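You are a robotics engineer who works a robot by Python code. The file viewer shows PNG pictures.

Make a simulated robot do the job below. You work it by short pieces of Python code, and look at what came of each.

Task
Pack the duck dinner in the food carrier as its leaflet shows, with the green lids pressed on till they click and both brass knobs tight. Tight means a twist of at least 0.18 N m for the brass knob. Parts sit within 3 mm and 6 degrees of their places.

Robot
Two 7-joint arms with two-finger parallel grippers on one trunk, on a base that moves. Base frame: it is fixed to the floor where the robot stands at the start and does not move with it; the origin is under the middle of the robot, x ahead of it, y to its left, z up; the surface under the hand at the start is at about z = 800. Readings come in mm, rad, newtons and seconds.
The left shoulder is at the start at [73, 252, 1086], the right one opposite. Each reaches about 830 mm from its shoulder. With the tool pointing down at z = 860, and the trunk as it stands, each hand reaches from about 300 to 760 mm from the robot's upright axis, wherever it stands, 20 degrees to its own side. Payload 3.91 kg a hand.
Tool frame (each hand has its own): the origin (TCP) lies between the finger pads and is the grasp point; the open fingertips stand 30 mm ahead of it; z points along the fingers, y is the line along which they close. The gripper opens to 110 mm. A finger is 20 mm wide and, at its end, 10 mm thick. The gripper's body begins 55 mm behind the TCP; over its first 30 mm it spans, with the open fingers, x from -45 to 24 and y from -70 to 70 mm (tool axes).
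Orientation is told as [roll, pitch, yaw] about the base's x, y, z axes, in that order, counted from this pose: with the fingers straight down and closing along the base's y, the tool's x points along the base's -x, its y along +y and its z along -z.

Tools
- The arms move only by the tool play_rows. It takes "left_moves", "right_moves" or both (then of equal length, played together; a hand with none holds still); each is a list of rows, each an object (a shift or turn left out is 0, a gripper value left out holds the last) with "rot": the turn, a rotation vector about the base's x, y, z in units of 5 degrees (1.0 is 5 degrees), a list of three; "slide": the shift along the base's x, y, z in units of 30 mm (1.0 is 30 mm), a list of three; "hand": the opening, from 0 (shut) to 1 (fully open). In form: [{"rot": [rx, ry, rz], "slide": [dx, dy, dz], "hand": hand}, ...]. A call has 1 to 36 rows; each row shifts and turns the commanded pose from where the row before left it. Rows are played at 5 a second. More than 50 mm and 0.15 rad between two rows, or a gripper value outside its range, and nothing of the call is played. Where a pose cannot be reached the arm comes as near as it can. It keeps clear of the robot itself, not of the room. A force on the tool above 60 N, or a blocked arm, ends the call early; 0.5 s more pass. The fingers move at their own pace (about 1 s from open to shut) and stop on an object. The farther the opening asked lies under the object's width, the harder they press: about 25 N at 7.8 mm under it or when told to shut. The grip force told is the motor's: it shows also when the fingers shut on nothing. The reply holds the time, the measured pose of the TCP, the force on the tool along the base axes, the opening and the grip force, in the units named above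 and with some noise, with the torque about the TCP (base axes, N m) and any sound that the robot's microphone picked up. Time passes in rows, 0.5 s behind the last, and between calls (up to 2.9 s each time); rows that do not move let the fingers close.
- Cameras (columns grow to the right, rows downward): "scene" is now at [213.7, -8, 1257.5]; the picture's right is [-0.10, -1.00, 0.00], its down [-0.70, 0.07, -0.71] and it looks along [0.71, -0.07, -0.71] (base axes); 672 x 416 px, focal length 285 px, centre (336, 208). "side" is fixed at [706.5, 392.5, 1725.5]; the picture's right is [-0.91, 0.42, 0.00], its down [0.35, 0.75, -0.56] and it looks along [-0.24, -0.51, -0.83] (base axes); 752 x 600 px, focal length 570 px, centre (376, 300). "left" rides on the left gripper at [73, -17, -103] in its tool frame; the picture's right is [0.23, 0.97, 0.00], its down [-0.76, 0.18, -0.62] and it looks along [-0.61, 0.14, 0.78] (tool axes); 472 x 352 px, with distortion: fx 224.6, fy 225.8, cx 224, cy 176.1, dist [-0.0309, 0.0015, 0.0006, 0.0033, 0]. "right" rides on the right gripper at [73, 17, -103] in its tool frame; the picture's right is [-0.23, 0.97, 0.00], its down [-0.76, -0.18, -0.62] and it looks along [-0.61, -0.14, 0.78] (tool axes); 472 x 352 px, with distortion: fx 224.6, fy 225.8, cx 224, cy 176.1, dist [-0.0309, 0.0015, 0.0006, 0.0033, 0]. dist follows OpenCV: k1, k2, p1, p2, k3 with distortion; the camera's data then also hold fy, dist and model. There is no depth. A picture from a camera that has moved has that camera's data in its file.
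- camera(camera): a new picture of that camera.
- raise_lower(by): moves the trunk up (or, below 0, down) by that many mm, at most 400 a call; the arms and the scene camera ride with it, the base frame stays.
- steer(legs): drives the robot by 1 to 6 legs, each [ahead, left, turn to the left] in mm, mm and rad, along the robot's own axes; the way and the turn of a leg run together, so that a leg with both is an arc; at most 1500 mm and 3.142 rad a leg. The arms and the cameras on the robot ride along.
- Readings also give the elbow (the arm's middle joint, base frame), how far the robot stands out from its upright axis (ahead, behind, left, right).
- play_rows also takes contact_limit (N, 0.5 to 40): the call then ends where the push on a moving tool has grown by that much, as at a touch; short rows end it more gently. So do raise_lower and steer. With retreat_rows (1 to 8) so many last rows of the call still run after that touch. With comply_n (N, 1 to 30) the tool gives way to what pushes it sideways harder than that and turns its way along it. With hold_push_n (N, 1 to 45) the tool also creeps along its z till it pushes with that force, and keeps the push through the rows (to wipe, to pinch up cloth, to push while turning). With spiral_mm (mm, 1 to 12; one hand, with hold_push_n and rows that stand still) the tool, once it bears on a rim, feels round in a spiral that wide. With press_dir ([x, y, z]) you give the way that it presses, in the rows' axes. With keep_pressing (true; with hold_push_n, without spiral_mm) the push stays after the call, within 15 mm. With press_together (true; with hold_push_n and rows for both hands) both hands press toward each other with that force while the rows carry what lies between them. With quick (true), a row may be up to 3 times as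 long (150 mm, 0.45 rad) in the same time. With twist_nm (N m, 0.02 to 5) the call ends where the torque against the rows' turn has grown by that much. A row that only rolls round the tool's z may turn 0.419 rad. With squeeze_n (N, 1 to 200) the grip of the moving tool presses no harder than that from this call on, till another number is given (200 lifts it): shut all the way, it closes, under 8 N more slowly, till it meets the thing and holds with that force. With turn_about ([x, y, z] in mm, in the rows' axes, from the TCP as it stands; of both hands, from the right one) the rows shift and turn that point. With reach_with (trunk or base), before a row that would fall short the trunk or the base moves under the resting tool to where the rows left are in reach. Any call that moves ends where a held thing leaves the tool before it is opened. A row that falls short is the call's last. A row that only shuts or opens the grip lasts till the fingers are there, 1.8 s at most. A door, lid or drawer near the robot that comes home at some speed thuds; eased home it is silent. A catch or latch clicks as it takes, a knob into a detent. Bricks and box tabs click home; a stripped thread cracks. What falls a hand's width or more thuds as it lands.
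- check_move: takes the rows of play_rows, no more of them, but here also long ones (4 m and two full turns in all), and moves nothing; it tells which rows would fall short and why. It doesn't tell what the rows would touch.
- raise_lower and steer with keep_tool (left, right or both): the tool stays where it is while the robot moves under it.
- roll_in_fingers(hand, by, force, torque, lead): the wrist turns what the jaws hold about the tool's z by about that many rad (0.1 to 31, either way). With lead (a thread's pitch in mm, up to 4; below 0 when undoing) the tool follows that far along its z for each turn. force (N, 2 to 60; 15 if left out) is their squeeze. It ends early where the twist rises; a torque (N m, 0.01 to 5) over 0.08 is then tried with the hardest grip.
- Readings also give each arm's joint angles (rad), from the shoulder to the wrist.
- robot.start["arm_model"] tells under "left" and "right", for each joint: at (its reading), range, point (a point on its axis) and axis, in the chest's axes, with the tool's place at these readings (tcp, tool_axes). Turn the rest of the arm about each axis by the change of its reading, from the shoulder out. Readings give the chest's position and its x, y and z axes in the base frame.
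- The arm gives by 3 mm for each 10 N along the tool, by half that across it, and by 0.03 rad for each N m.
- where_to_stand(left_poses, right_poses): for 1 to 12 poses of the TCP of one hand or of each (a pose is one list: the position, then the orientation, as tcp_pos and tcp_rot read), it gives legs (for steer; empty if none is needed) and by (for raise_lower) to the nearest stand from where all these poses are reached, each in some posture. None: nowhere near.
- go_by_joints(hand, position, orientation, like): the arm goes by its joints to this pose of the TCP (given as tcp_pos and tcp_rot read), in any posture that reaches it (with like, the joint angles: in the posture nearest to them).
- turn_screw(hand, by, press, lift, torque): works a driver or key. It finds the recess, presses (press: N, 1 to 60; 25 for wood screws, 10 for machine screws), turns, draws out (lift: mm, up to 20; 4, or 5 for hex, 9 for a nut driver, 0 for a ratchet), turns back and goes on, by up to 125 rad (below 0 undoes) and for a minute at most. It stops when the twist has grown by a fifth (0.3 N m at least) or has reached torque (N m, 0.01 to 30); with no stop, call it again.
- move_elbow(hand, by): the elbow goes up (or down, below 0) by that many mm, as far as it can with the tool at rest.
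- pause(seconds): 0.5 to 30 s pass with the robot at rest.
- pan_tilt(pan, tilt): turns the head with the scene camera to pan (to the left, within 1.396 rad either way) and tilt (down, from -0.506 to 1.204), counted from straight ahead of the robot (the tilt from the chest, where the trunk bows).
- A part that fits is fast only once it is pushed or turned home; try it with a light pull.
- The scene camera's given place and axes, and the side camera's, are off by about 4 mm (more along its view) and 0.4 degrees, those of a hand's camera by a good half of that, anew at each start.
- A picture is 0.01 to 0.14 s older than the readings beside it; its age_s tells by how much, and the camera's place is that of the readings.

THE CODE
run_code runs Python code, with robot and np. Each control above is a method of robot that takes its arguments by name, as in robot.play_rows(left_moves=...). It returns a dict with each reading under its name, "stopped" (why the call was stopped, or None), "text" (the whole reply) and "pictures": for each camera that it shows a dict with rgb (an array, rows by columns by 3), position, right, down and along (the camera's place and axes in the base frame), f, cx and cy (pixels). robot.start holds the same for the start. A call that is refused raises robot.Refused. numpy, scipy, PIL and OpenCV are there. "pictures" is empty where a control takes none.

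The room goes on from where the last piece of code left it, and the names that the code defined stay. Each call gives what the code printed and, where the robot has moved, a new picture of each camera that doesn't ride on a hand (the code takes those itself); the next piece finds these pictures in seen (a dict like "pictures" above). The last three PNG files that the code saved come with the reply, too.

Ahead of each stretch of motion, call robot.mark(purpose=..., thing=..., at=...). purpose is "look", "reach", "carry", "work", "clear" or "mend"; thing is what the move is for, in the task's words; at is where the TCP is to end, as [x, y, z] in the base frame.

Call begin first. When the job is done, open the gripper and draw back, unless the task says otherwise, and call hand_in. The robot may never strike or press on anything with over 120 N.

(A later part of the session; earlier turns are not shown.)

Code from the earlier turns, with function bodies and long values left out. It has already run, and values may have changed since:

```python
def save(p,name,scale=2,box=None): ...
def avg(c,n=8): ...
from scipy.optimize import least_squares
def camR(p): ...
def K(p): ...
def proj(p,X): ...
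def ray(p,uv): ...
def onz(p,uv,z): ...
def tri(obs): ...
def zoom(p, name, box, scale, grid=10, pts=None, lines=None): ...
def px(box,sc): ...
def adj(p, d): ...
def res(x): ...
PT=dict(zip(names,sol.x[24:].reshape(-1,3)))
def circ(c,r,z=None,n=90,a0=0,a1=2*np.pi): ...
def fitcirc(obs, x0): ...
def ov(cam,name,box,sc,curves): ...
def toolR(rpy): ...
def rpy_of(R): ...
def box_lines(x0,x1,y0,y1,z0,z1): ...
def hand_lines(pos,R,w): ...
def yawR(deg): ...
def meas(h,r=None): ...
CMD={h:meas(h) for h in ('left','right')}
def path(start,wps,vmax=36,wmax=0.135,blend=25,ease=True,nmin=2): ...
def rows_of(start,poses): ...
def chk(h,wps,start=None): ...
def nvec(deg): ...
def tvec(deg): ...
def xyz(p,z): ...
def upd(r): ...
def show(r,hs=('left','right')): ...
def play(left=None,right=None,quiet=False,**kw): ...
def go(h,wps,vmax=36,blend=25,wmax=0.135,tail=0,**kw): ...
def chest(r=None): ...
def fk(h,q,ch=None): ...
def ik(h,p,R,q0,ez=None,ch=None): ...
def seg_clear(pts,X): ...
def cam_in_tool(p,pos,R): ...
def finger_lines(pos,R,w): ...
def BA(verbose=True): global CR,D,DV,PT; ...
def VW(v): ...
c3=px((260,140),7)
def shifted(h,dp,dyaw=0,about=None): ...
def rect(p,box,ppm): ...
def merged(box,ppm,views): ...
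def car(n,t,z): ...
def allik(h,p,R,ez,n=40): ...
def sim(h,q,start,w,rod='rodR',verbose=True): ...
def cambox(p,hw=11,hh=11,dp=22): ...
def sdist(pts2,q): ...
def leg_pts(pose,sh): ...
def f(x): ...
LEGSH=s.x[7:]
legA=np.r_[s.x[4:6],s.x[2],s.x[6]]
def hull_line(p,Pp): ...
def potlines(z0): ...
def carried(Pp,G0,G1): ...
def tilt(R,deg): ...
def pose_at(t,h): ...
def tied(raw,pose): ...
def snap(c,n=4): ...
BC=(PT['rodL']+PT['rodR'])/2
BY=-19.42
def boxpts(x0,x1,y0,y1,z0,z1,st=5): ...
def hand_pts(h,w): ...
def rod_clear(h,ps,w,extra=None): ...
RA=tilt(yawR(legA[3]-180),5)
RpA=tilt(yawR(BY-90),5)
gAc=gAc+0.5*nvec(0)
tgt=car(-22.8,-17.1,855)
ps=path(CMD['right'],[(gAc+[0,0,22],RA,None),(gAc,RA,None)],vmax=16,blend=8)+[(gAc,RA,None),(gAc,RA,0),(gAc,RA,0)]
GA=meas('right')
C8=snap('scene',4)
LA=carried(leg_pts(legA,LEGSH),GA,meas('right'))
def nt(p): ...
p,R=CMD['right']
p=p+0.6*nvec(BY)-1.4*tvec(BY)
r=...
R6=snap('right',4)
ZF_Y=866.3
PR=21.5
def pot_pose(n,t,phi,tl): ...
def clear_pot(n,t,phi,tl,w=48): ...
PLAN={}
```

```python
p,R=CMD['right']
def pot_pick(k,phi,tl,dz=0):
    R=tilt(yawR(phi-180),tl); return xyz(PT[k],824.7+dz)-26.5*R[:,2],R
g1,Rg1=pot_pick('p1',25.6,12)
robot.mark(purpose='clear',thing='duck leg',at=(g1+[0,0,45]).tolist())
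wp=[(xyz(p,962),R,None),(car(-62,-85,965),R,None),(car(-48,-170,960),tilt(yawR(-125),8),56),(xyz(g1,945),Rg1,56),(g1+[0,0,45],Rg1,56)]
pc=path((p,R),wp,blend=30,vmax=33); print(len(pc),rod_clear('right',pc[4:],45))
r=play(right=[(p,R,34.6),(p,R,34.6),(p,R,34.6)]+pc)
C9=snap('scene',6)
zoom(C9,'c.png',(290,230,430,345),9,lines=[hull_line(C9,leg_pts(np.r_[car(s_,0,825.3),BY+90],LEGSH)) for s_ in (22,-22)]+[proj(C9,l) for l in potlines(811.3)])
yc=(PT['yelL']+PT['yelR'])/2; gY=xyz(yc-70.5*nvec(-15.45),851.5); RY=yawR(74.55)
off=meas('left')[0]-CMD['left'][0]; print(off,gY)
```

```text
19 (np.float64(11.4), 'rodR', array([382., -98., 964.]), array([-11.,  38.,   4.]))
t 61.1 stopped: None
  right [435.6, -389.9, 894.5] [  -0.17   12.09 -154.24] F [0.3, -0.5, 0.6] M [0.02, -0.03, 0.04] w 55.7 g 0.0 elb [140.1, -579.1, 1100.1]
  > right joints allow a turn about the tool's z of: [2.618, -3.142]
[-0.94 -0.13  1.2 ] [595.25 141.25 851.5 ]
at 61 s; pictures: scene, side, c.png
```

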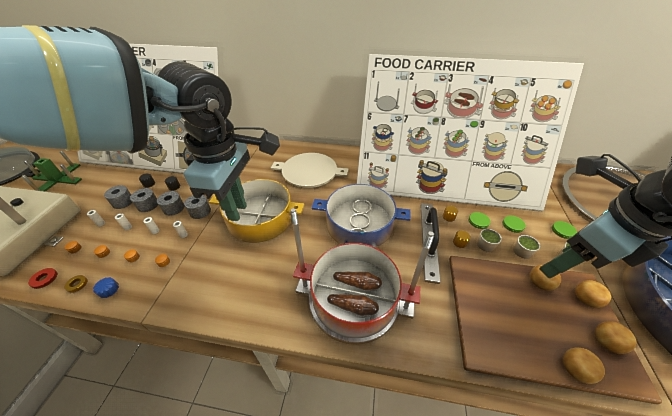

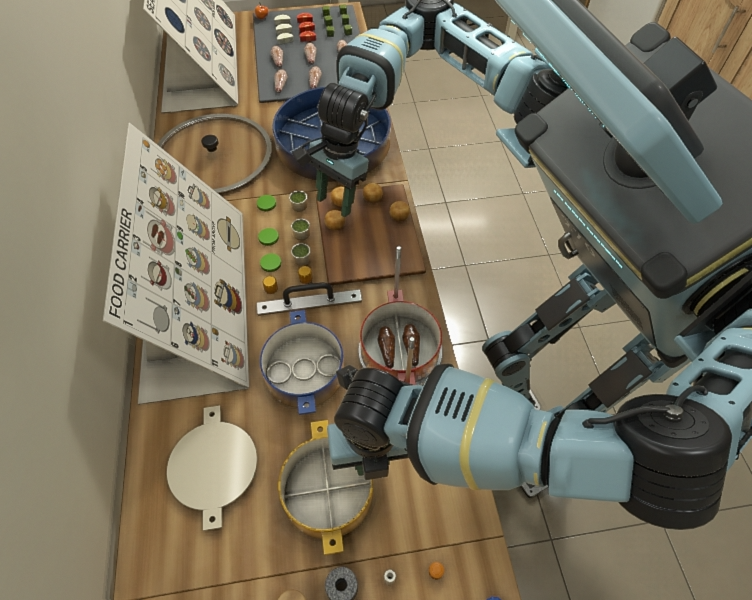

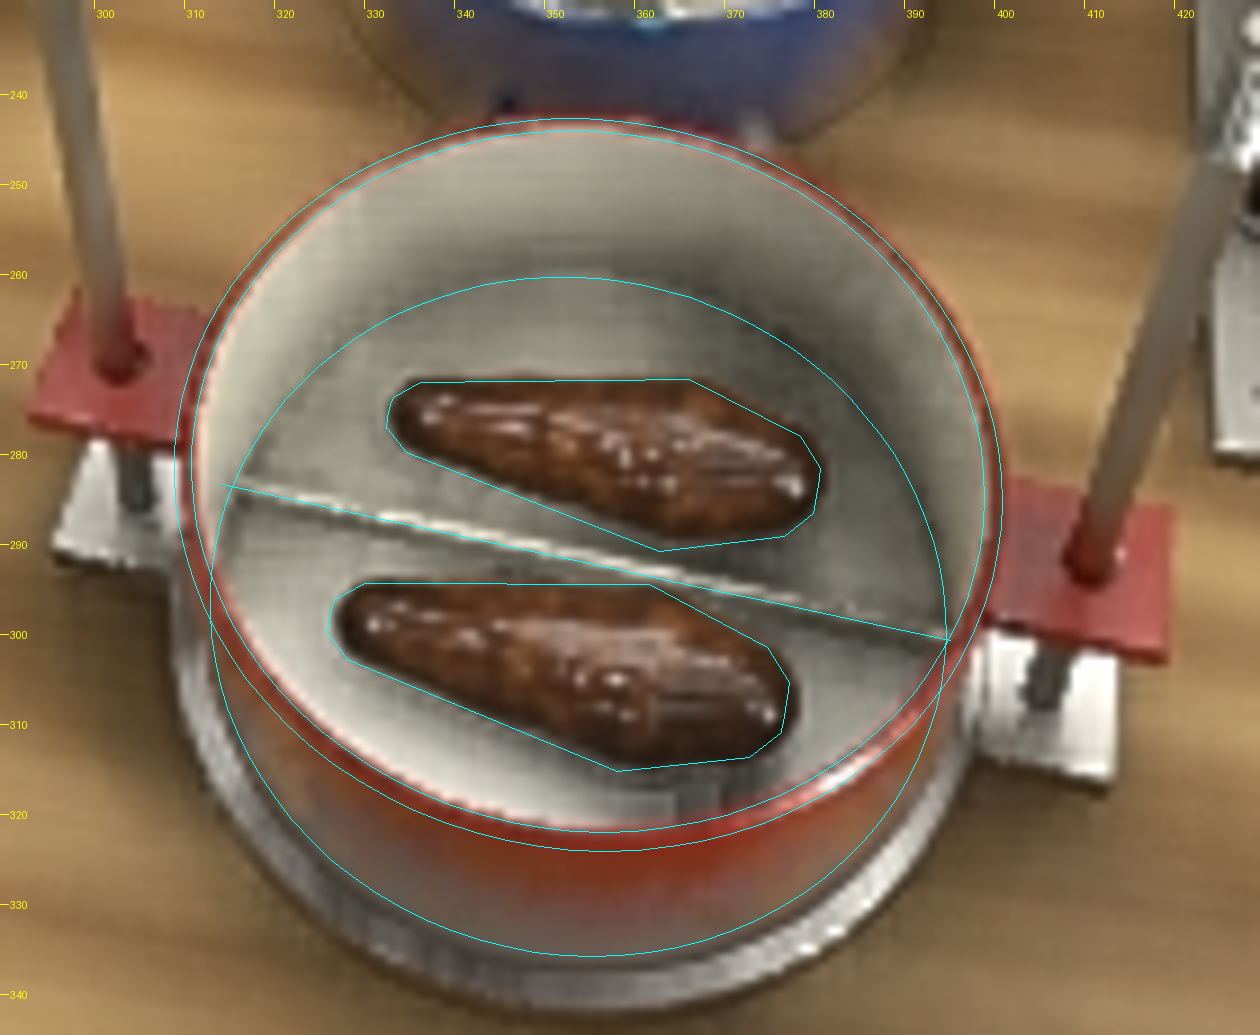

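```python
robot.mark(purpose='reach',thing='yellow tier',at=gY.tolist())
gYc=gY-off*0.5
dY=car(-70.5,0,1018); RdY=yawR(BY+90)
wp=[(xyz(gYc,1075),RY,None),(xyz(dY,1075),RdY,None),(dY,RdY,None)]
t_=chk('left',[(gYc,RY)]+wp+[(xyz(dY,912),RdY)]); print(t_)
if 'every' in t_:
    r=play(left=path(CMD['left'],[(gYc,RY,None)],vmax=20)+[(gYc,RY,None),(gYc,RY,0),(gYc,RY,0)]); GY=meas('left')
    L7=snap('left',3)
    if 2.5<r['left_width']<6:
        robot.mark(purpose='carry',thing='yellow tier',at=xyz(dY,916).tolist())
        r=go('left',wp,vmax=30,blend=30,tail=2)
L8=snap('left'); C10=snap('scene',6); S10=snap('side',8)
hy=carried(np.array([PT['yelL'],PT['yelR']]),GY,meas('left')); print(hy-[PT['rodL'],PT['rodR']])
rods=[np.array([PT['rodL'],PT['rodLb']]),np.array([PT['rodR'],PT['rodRb']]),circ(PT['rodL'],4),circ(PT['rodR'],4),circ(hy[0],5),circ(hy[1],5)]
ov(L8,'l.png',(0,0,472,240),3,rods+[circ(hy.mean(0),r_,hy[0,2]+5.3) for r_ in (69,72)]); ov(C10,'c.png',(260,140,470,300),7,rods); ov(S10,'s.png',(350,220,460,360),9,rods)
```

```text
every row is in reach
t 63.6 stopped: None
  left [594.3, 141.6, 851.0] [ 0.    0.11 74.6 ] F [0.4, -0.1, -1.0] M [0.02, 0.1, -0.02] w 4.2 g 24.3 elb [389.2, 337.7, 1161.1]
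  > left_mean force: [0.07, -0.15, 0.15]
  > right_mean force: [0.1, -0.01, -0.06]
  > left joints allow a turn about the tool's z of: [2.094, -4.014]
t 68.3 stopped: None
  left [380.7, -32.3, 1018.1] [-0.11  0.29 70.82] F [-0.3, -0.4, -1.4] M [0.08, 0.13, -0.03] w 4.5 g 24.7 elb [368.5, 275.6, 1242.0]
  > left_mean force: [0.38, -0.03, -2.5]
  > right_mean force: [0.06, -0.49, 0.15]
  > left joints allow a turn about the tool's z of: [2.793, -3.491]
[[-0.05 -0.2  15.23]
 [ 0.63 -0.07 15.78]]
at 68 s; pictures: scene, side, l.png, c.png, s.png
```

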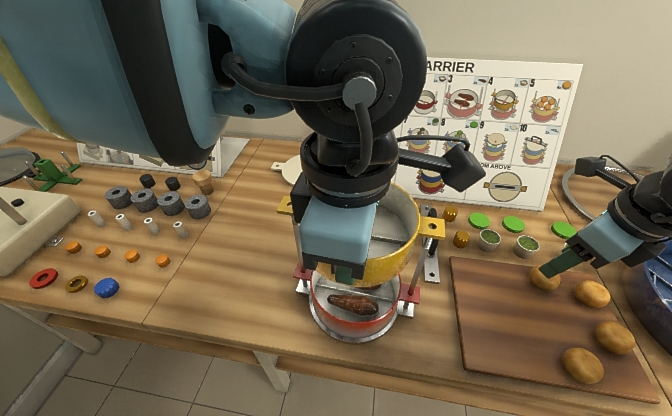

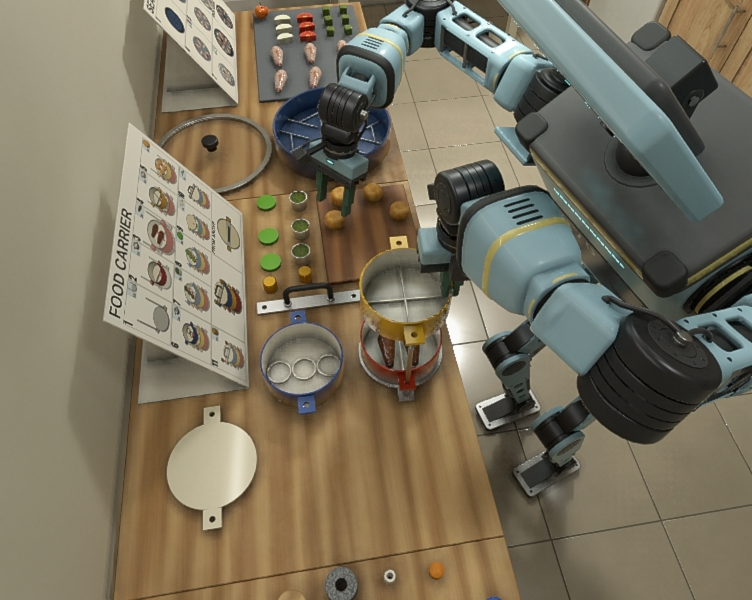

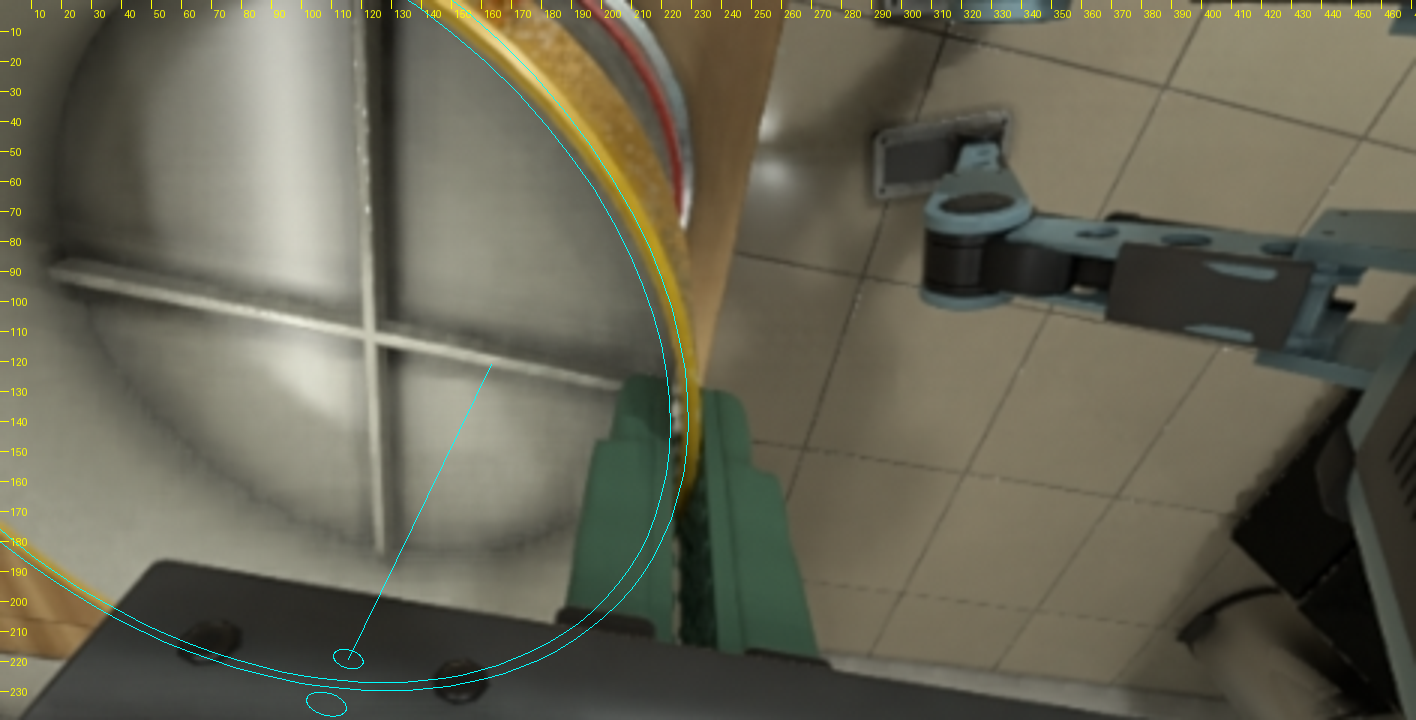

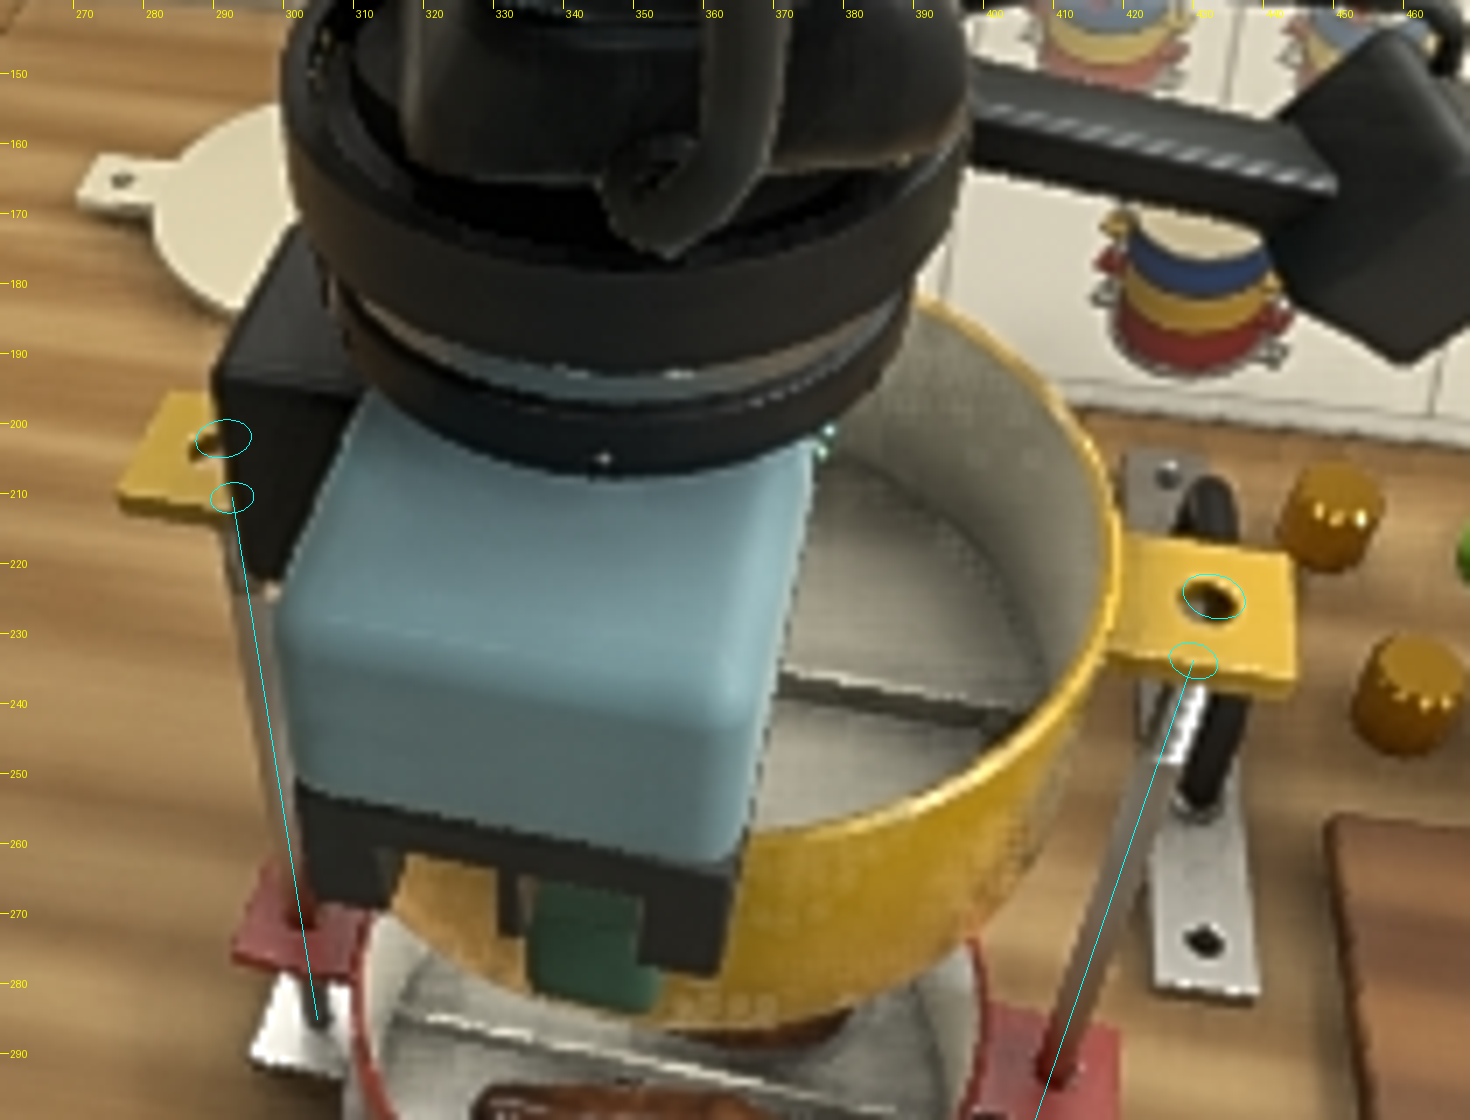

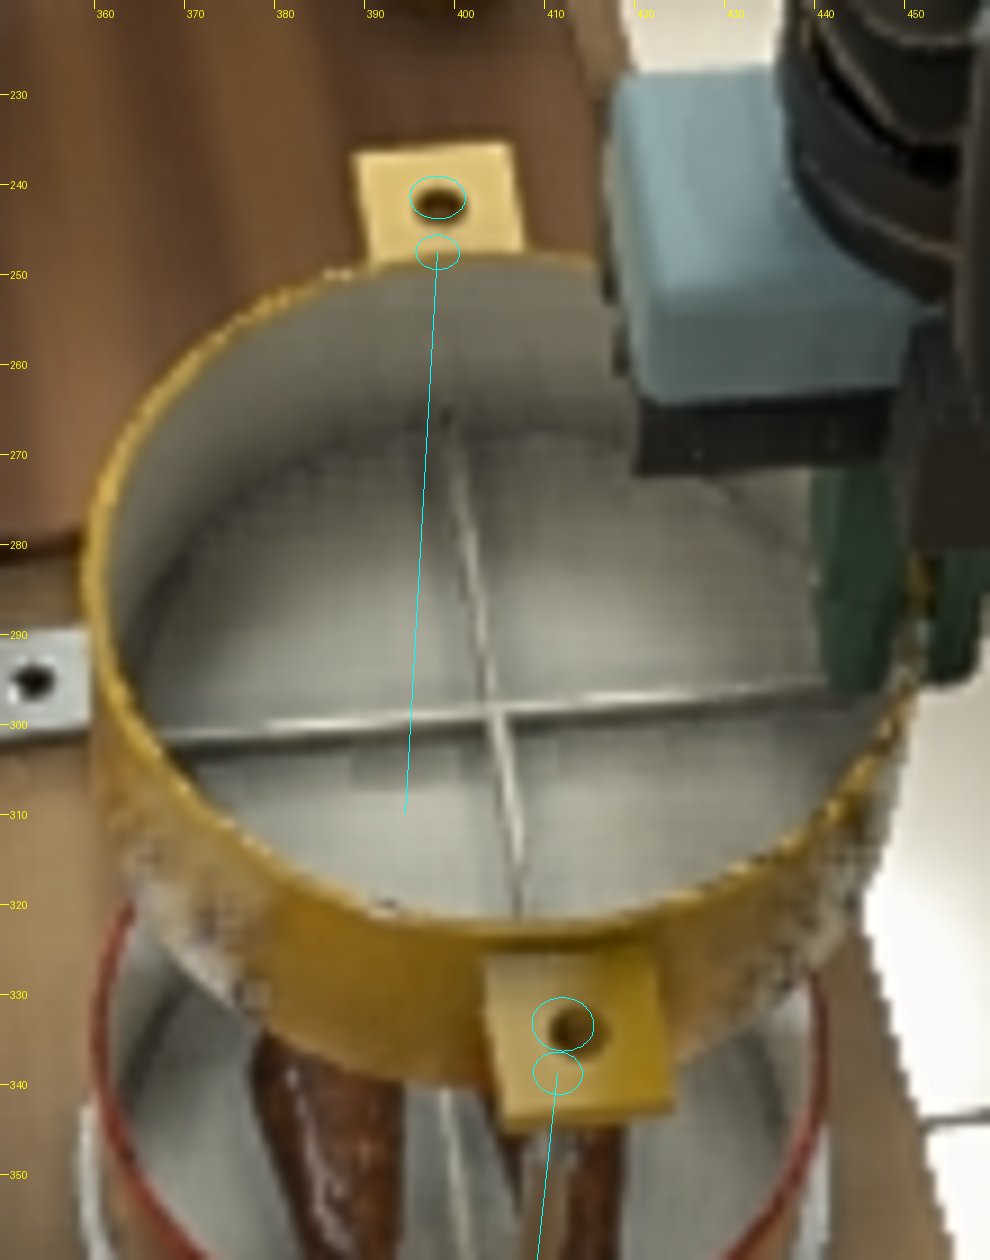

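```python
def refine(cam,stat):
    def f(d):
        c=adj(cam,d); return np.r_[((proj(c,[PT[n] for n in stat])-np.array(list(stat.values())))/0.25).ravel(),d/np.array([1,1,1,.0015,.0015,.0015])]
    s=least_squares(f,np.zeros(6)); print('refine',s.x[:3],np.degrees(s.x[3:]),np.round(s.fun[:-6]*0.25,1)); return adj(cam,s.x)
def holes(obsL,obsR,zprior,zs=0.7):
    def HH(x): 
        c=car(x[0],x[1],x[2]); t_=tvec(BY+x[3]); return c+87*t_+[0,0,x[4]],c-87*t_-[0,0,x[4]]
    def f(x):
        a,b=HH(x); r=[(x[2]-zprior)/zs,x[4]/0.5]
        for X,ob in ((a,obsL),(b,obsR)):
            for c,uv,sg in ob: r+=list((proj(c,X)[0]-uv)/sg)
        return r
    s=least_squares(f,[0,0,zprior,0,0]); print('n,t,z,yaw,dz',s.x,'res',np.round(s.fun,1)); return s.x
s4=px((350,220),9)
Cc=refine(C10,{'hanN':c3(1205,941),'covL':c3(123,180),'hanF':c3(1168,474),'rodLb':c3(315,1017)})
x=holes([(S10,s4(577,1032),.25),(Cc,c3(216,444),.6)],[(S10,s4(440,205),.25),(Cc,c3(1213,601),.25)],1012.5)
```

```text
refine [0.48 0.45 0.19] [ 0.   -0.03  0.02] [-0.1 -0.2 -0.2 -0.3 -0.   0.4  0.3  0.1]
n,t,z,yaw,dz [  -0.99    0.21 1011.75    0.76   -0.19] res [-1.1 -0.4 -0.4 -1.6  0.2  1.   0.  -1.  -1.7 -0.1]
at 68 s; pictures: none, as the robot has not moved
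```

```python
def insert(h,x,depths=(3,5,7.5,10,13,17,22,28),lim=3):
    p,R=shifted(h,-x[0]*nvec(BY)-x[1]*tvec(BY),-x[3],about=car(x[0],x[1],x[2]))
    return play(**{h:[(p-[0,0,d_],R,None) for d_ in depths]},contact_limit=lim)
r=insert('left',x)
C10=snap('scene',4); S10=snap('side',4)
zoom(C10,'c.png',(260,160,470,320),6); zoom(S10,'s.png',(350,220,460,380),7)
```

```text
t 70.3 stopped: None
  left [381.6, -32.5, 990.3] [-0.4   0.11 69.79] F [-0.2, -0.8, -1.5] M [0.07, 0.13, 0.01] w 4.5 g 25.0 elb [374.9, 274.4, 1227.6]
  > left joints allow a turn about the tool's z of: [2.793, -3.491]
at 70 s; pictures: scene, side, c.png, s.png
```

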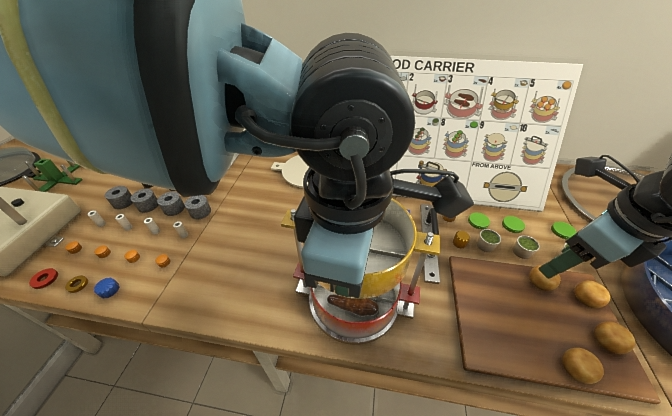

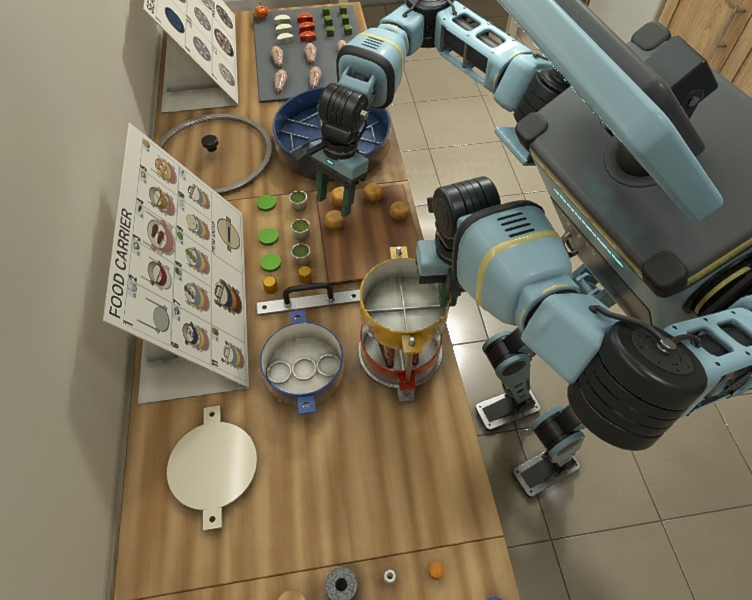

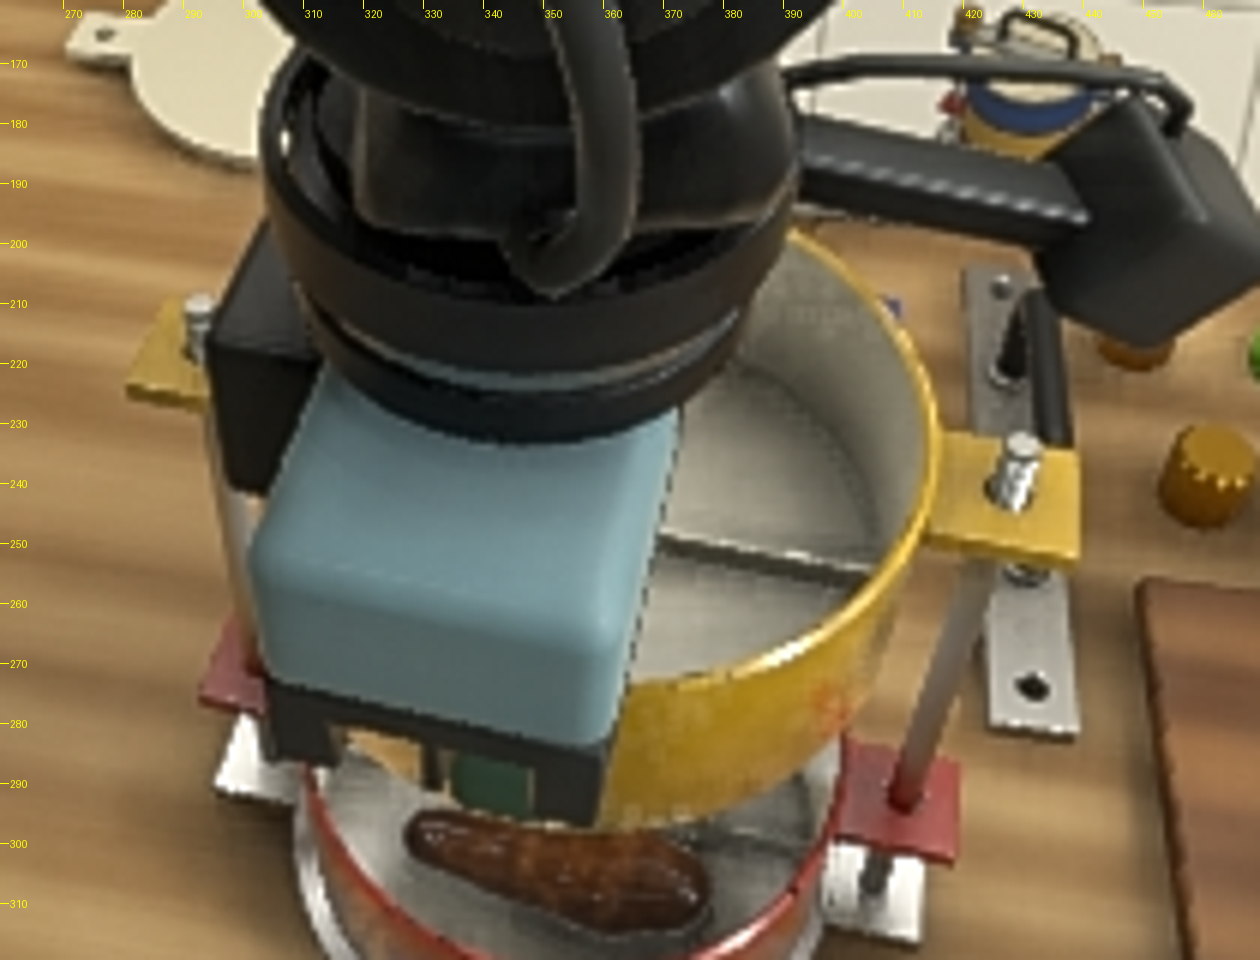

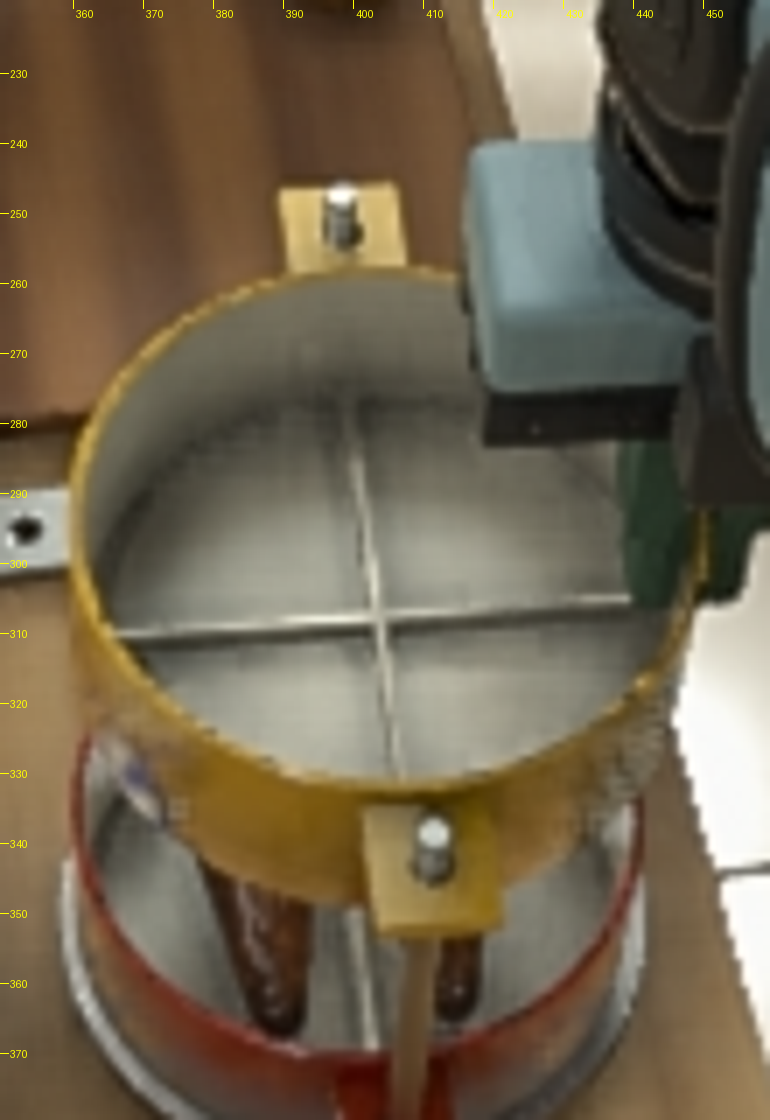

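```python
p,R=CMD['left']
r=go('left',[(xyz(p,924),R,None)],vmax=15)
if not r['stopped']:
    r=play(left=[(xyz(p,z),R,None) for z in (920.5,918,916,914.5,913,911.5,910,908.5)],contact_limit=4)
C10=snap('scene',4); S10=snap('side',4)
zoom(C10,'c.png',(260,190,470,350),6); zoom(S10,'s.png',(350,240,460,410),6)
```

```text
t 72.2 stopped: None
  left [380.5, -32.5, 925.3] [-0.52  0.11 69.79] F [-0.2, 0.8, -2.0] M [0.05, 0.16, 0.01] w 4.5 g 24.8 elb [386.5, 266.3, 1198.0]
  > left joints allow a turn about the tool's z of: [2.793, -3.491]
t 73.9 stopped: stopped in row 6 (left hand): the force on the tool changed by as much as was asked; the commanded pose now lies on the row's line, as far along as the tool got
  left [380.7, -30.2, 916.0] [-0.46  0.   69.9 ] F [1.8, -0.1, -2.3] M [0.06, 0.13, 0.08] w 4.5 g 25.2 elb [393.0, 265.2, 1193.8]
  > left joints allow a turn about the tool's z of: [2.793, -3.491]
  > stopped in row 6 (left hand): the force on the tool changed by as much as was asked; the commanded pose now lies on the row's line, as far along as the tool got
at 74 s; pictures: scene, side, c.png, s.png
```

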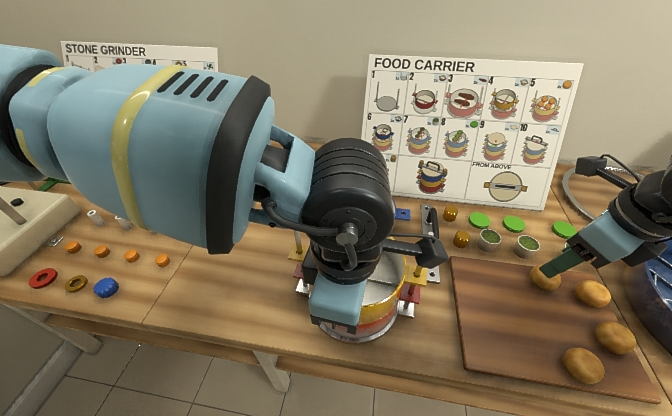

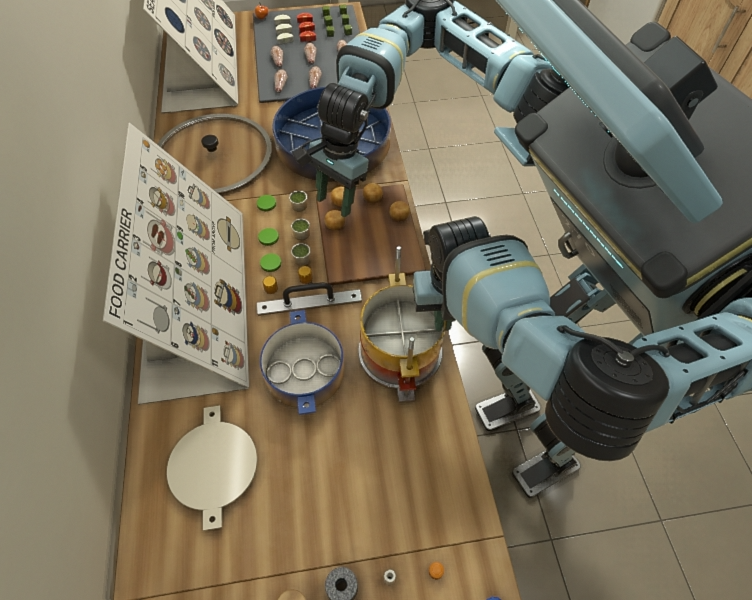

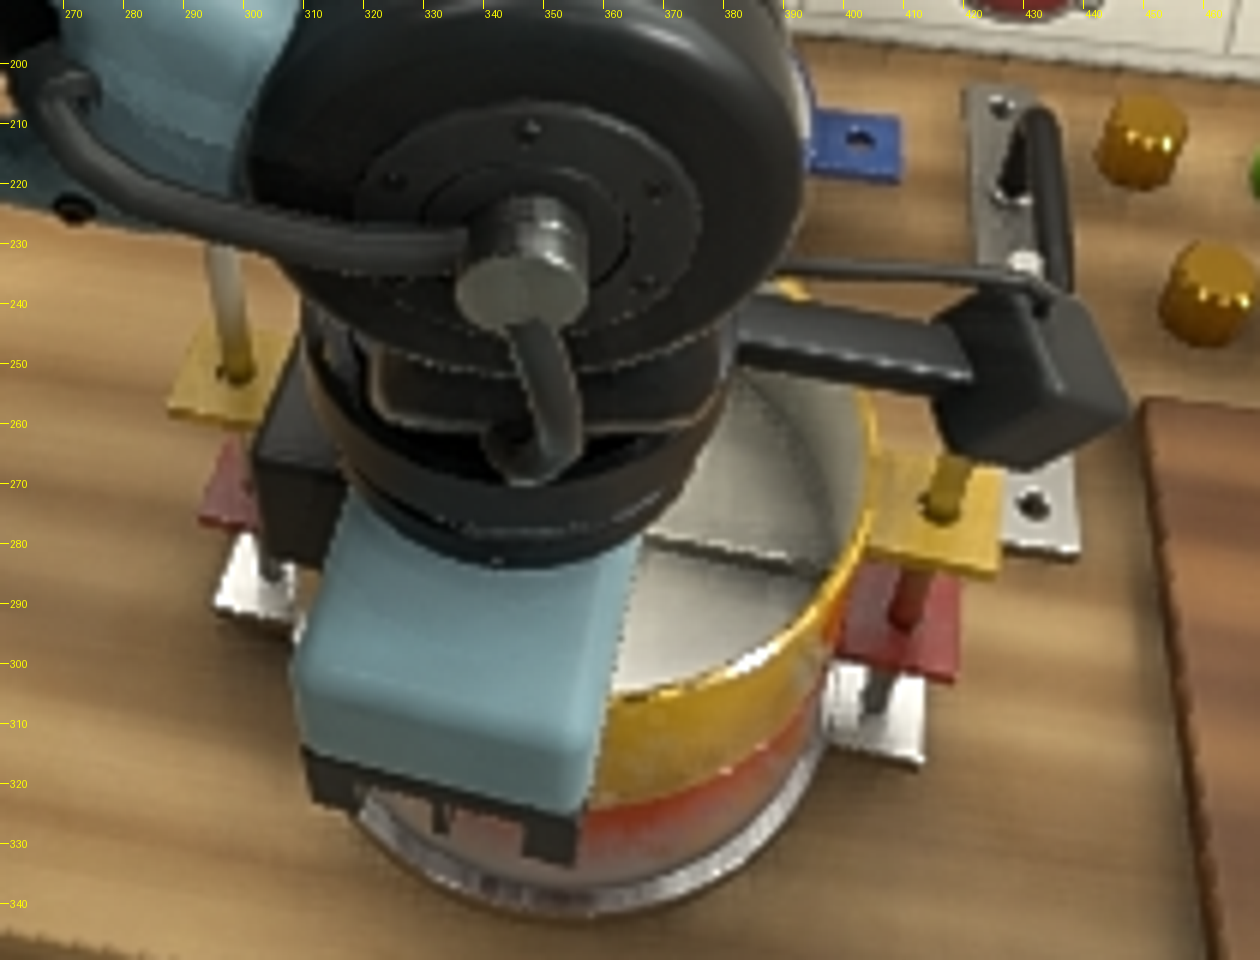

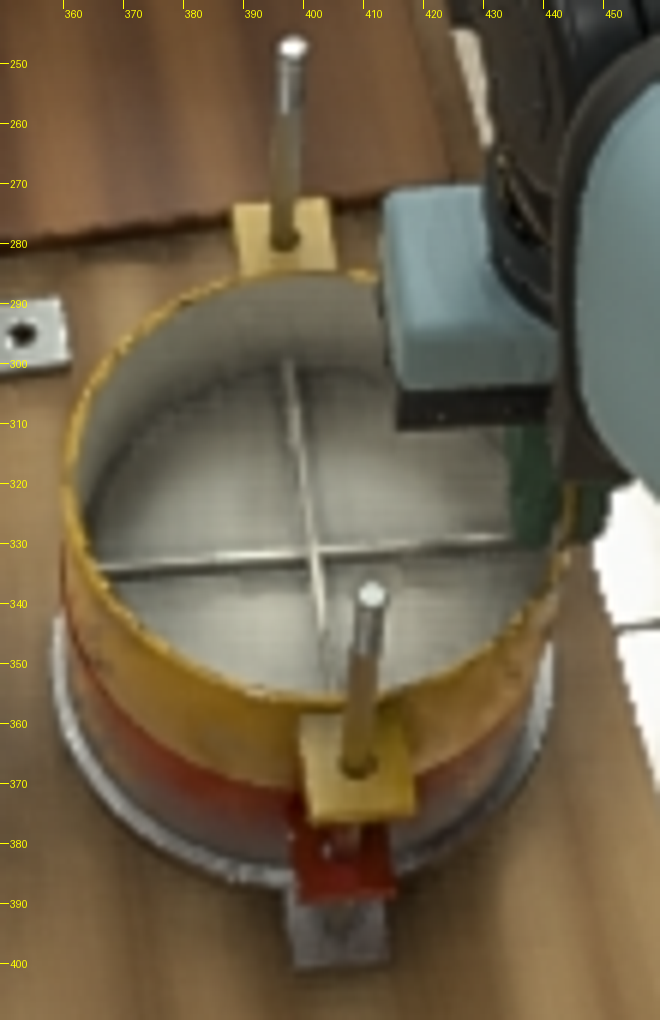

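```python
p,R=CMD['left']; q=p+[0.2,-1.2,-1.4]
r=play(left=[(q,R,None)]*3)
pW=np.array([470,215,1010.])
robot.mark(purpose='clear',thing='yellow tier',at=pW.tolist())
ps=[(q,R,20),(q,R,20)]+path((q,R),[(xyz(q,975),R,20),(np.array([385,70,1005.]),R,20),(pW,R,40)],blend=35)
print(rod_clear('left',ps,20))
r=play(left=ps)
C11=snap('scene',6); S11=snap('side',6); R7=snap('right',6)
def cross(z0): return [circ(BC,69,z0+52),circ(BC,72,z0+52),np.linspace(car(0,-69,z0+11),car(0,69,z0+11),10),np.linspace(car(-69,0,z0+11),car(69,0,z0+11),10)]
ov(C11,'c.png',(275,200,445,350),8,cross(863.3)+[circ(PT[k],3) for k in('rodL','rodR')]); ov(S11,'s.png',(350,240,460,410),6,cross(863.3)+[circ(PT[k],3) for k in('rodL','rodR')])
zoom(R7,'r.png',(0,0,472,240),3.2,pts=proj(R7,[PT[k] for k in PT if k[0] in 'pcl']),lines=[proj(R7,circ(PT['p1'],21.5))])
```

```text
t 74.5 stopped: None
  left [380.9, -32.0, 916.1] [-0.4  -0.06 69.84] F [0.4, 1.5, 1.3] M [0.14, 0.14, 0.02] w 4.5 g 24.8 elb [391.3, 263.3, 1193.0]
  > left_mean force: [0.02, 0.87, 1.67]
  > right_mean force: [-0.46, 0.29, 0.17]
  > left joints allow a turn about the tool's z of: [2.793, -3.491]
(np.float64(35.3), 'rodR', array([381., -31., 915.]), array([ 85., -36., -95.]))
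t 78.3 stopped: None
  left [470.1, 212.6, 1009.2] [-0.17  0.11 69.79] F [-1.0, 0.7, 0.1] M [-0.02, 0.02, -0.05] w 40.5 g 0.0 elb [301.5, 473.7, 1190.0]
  > left joints allow a turn about the tool's z of: [2.094, -4.014]
at 78 s; pictures: scene, side, c.png, s.png, r.png
```

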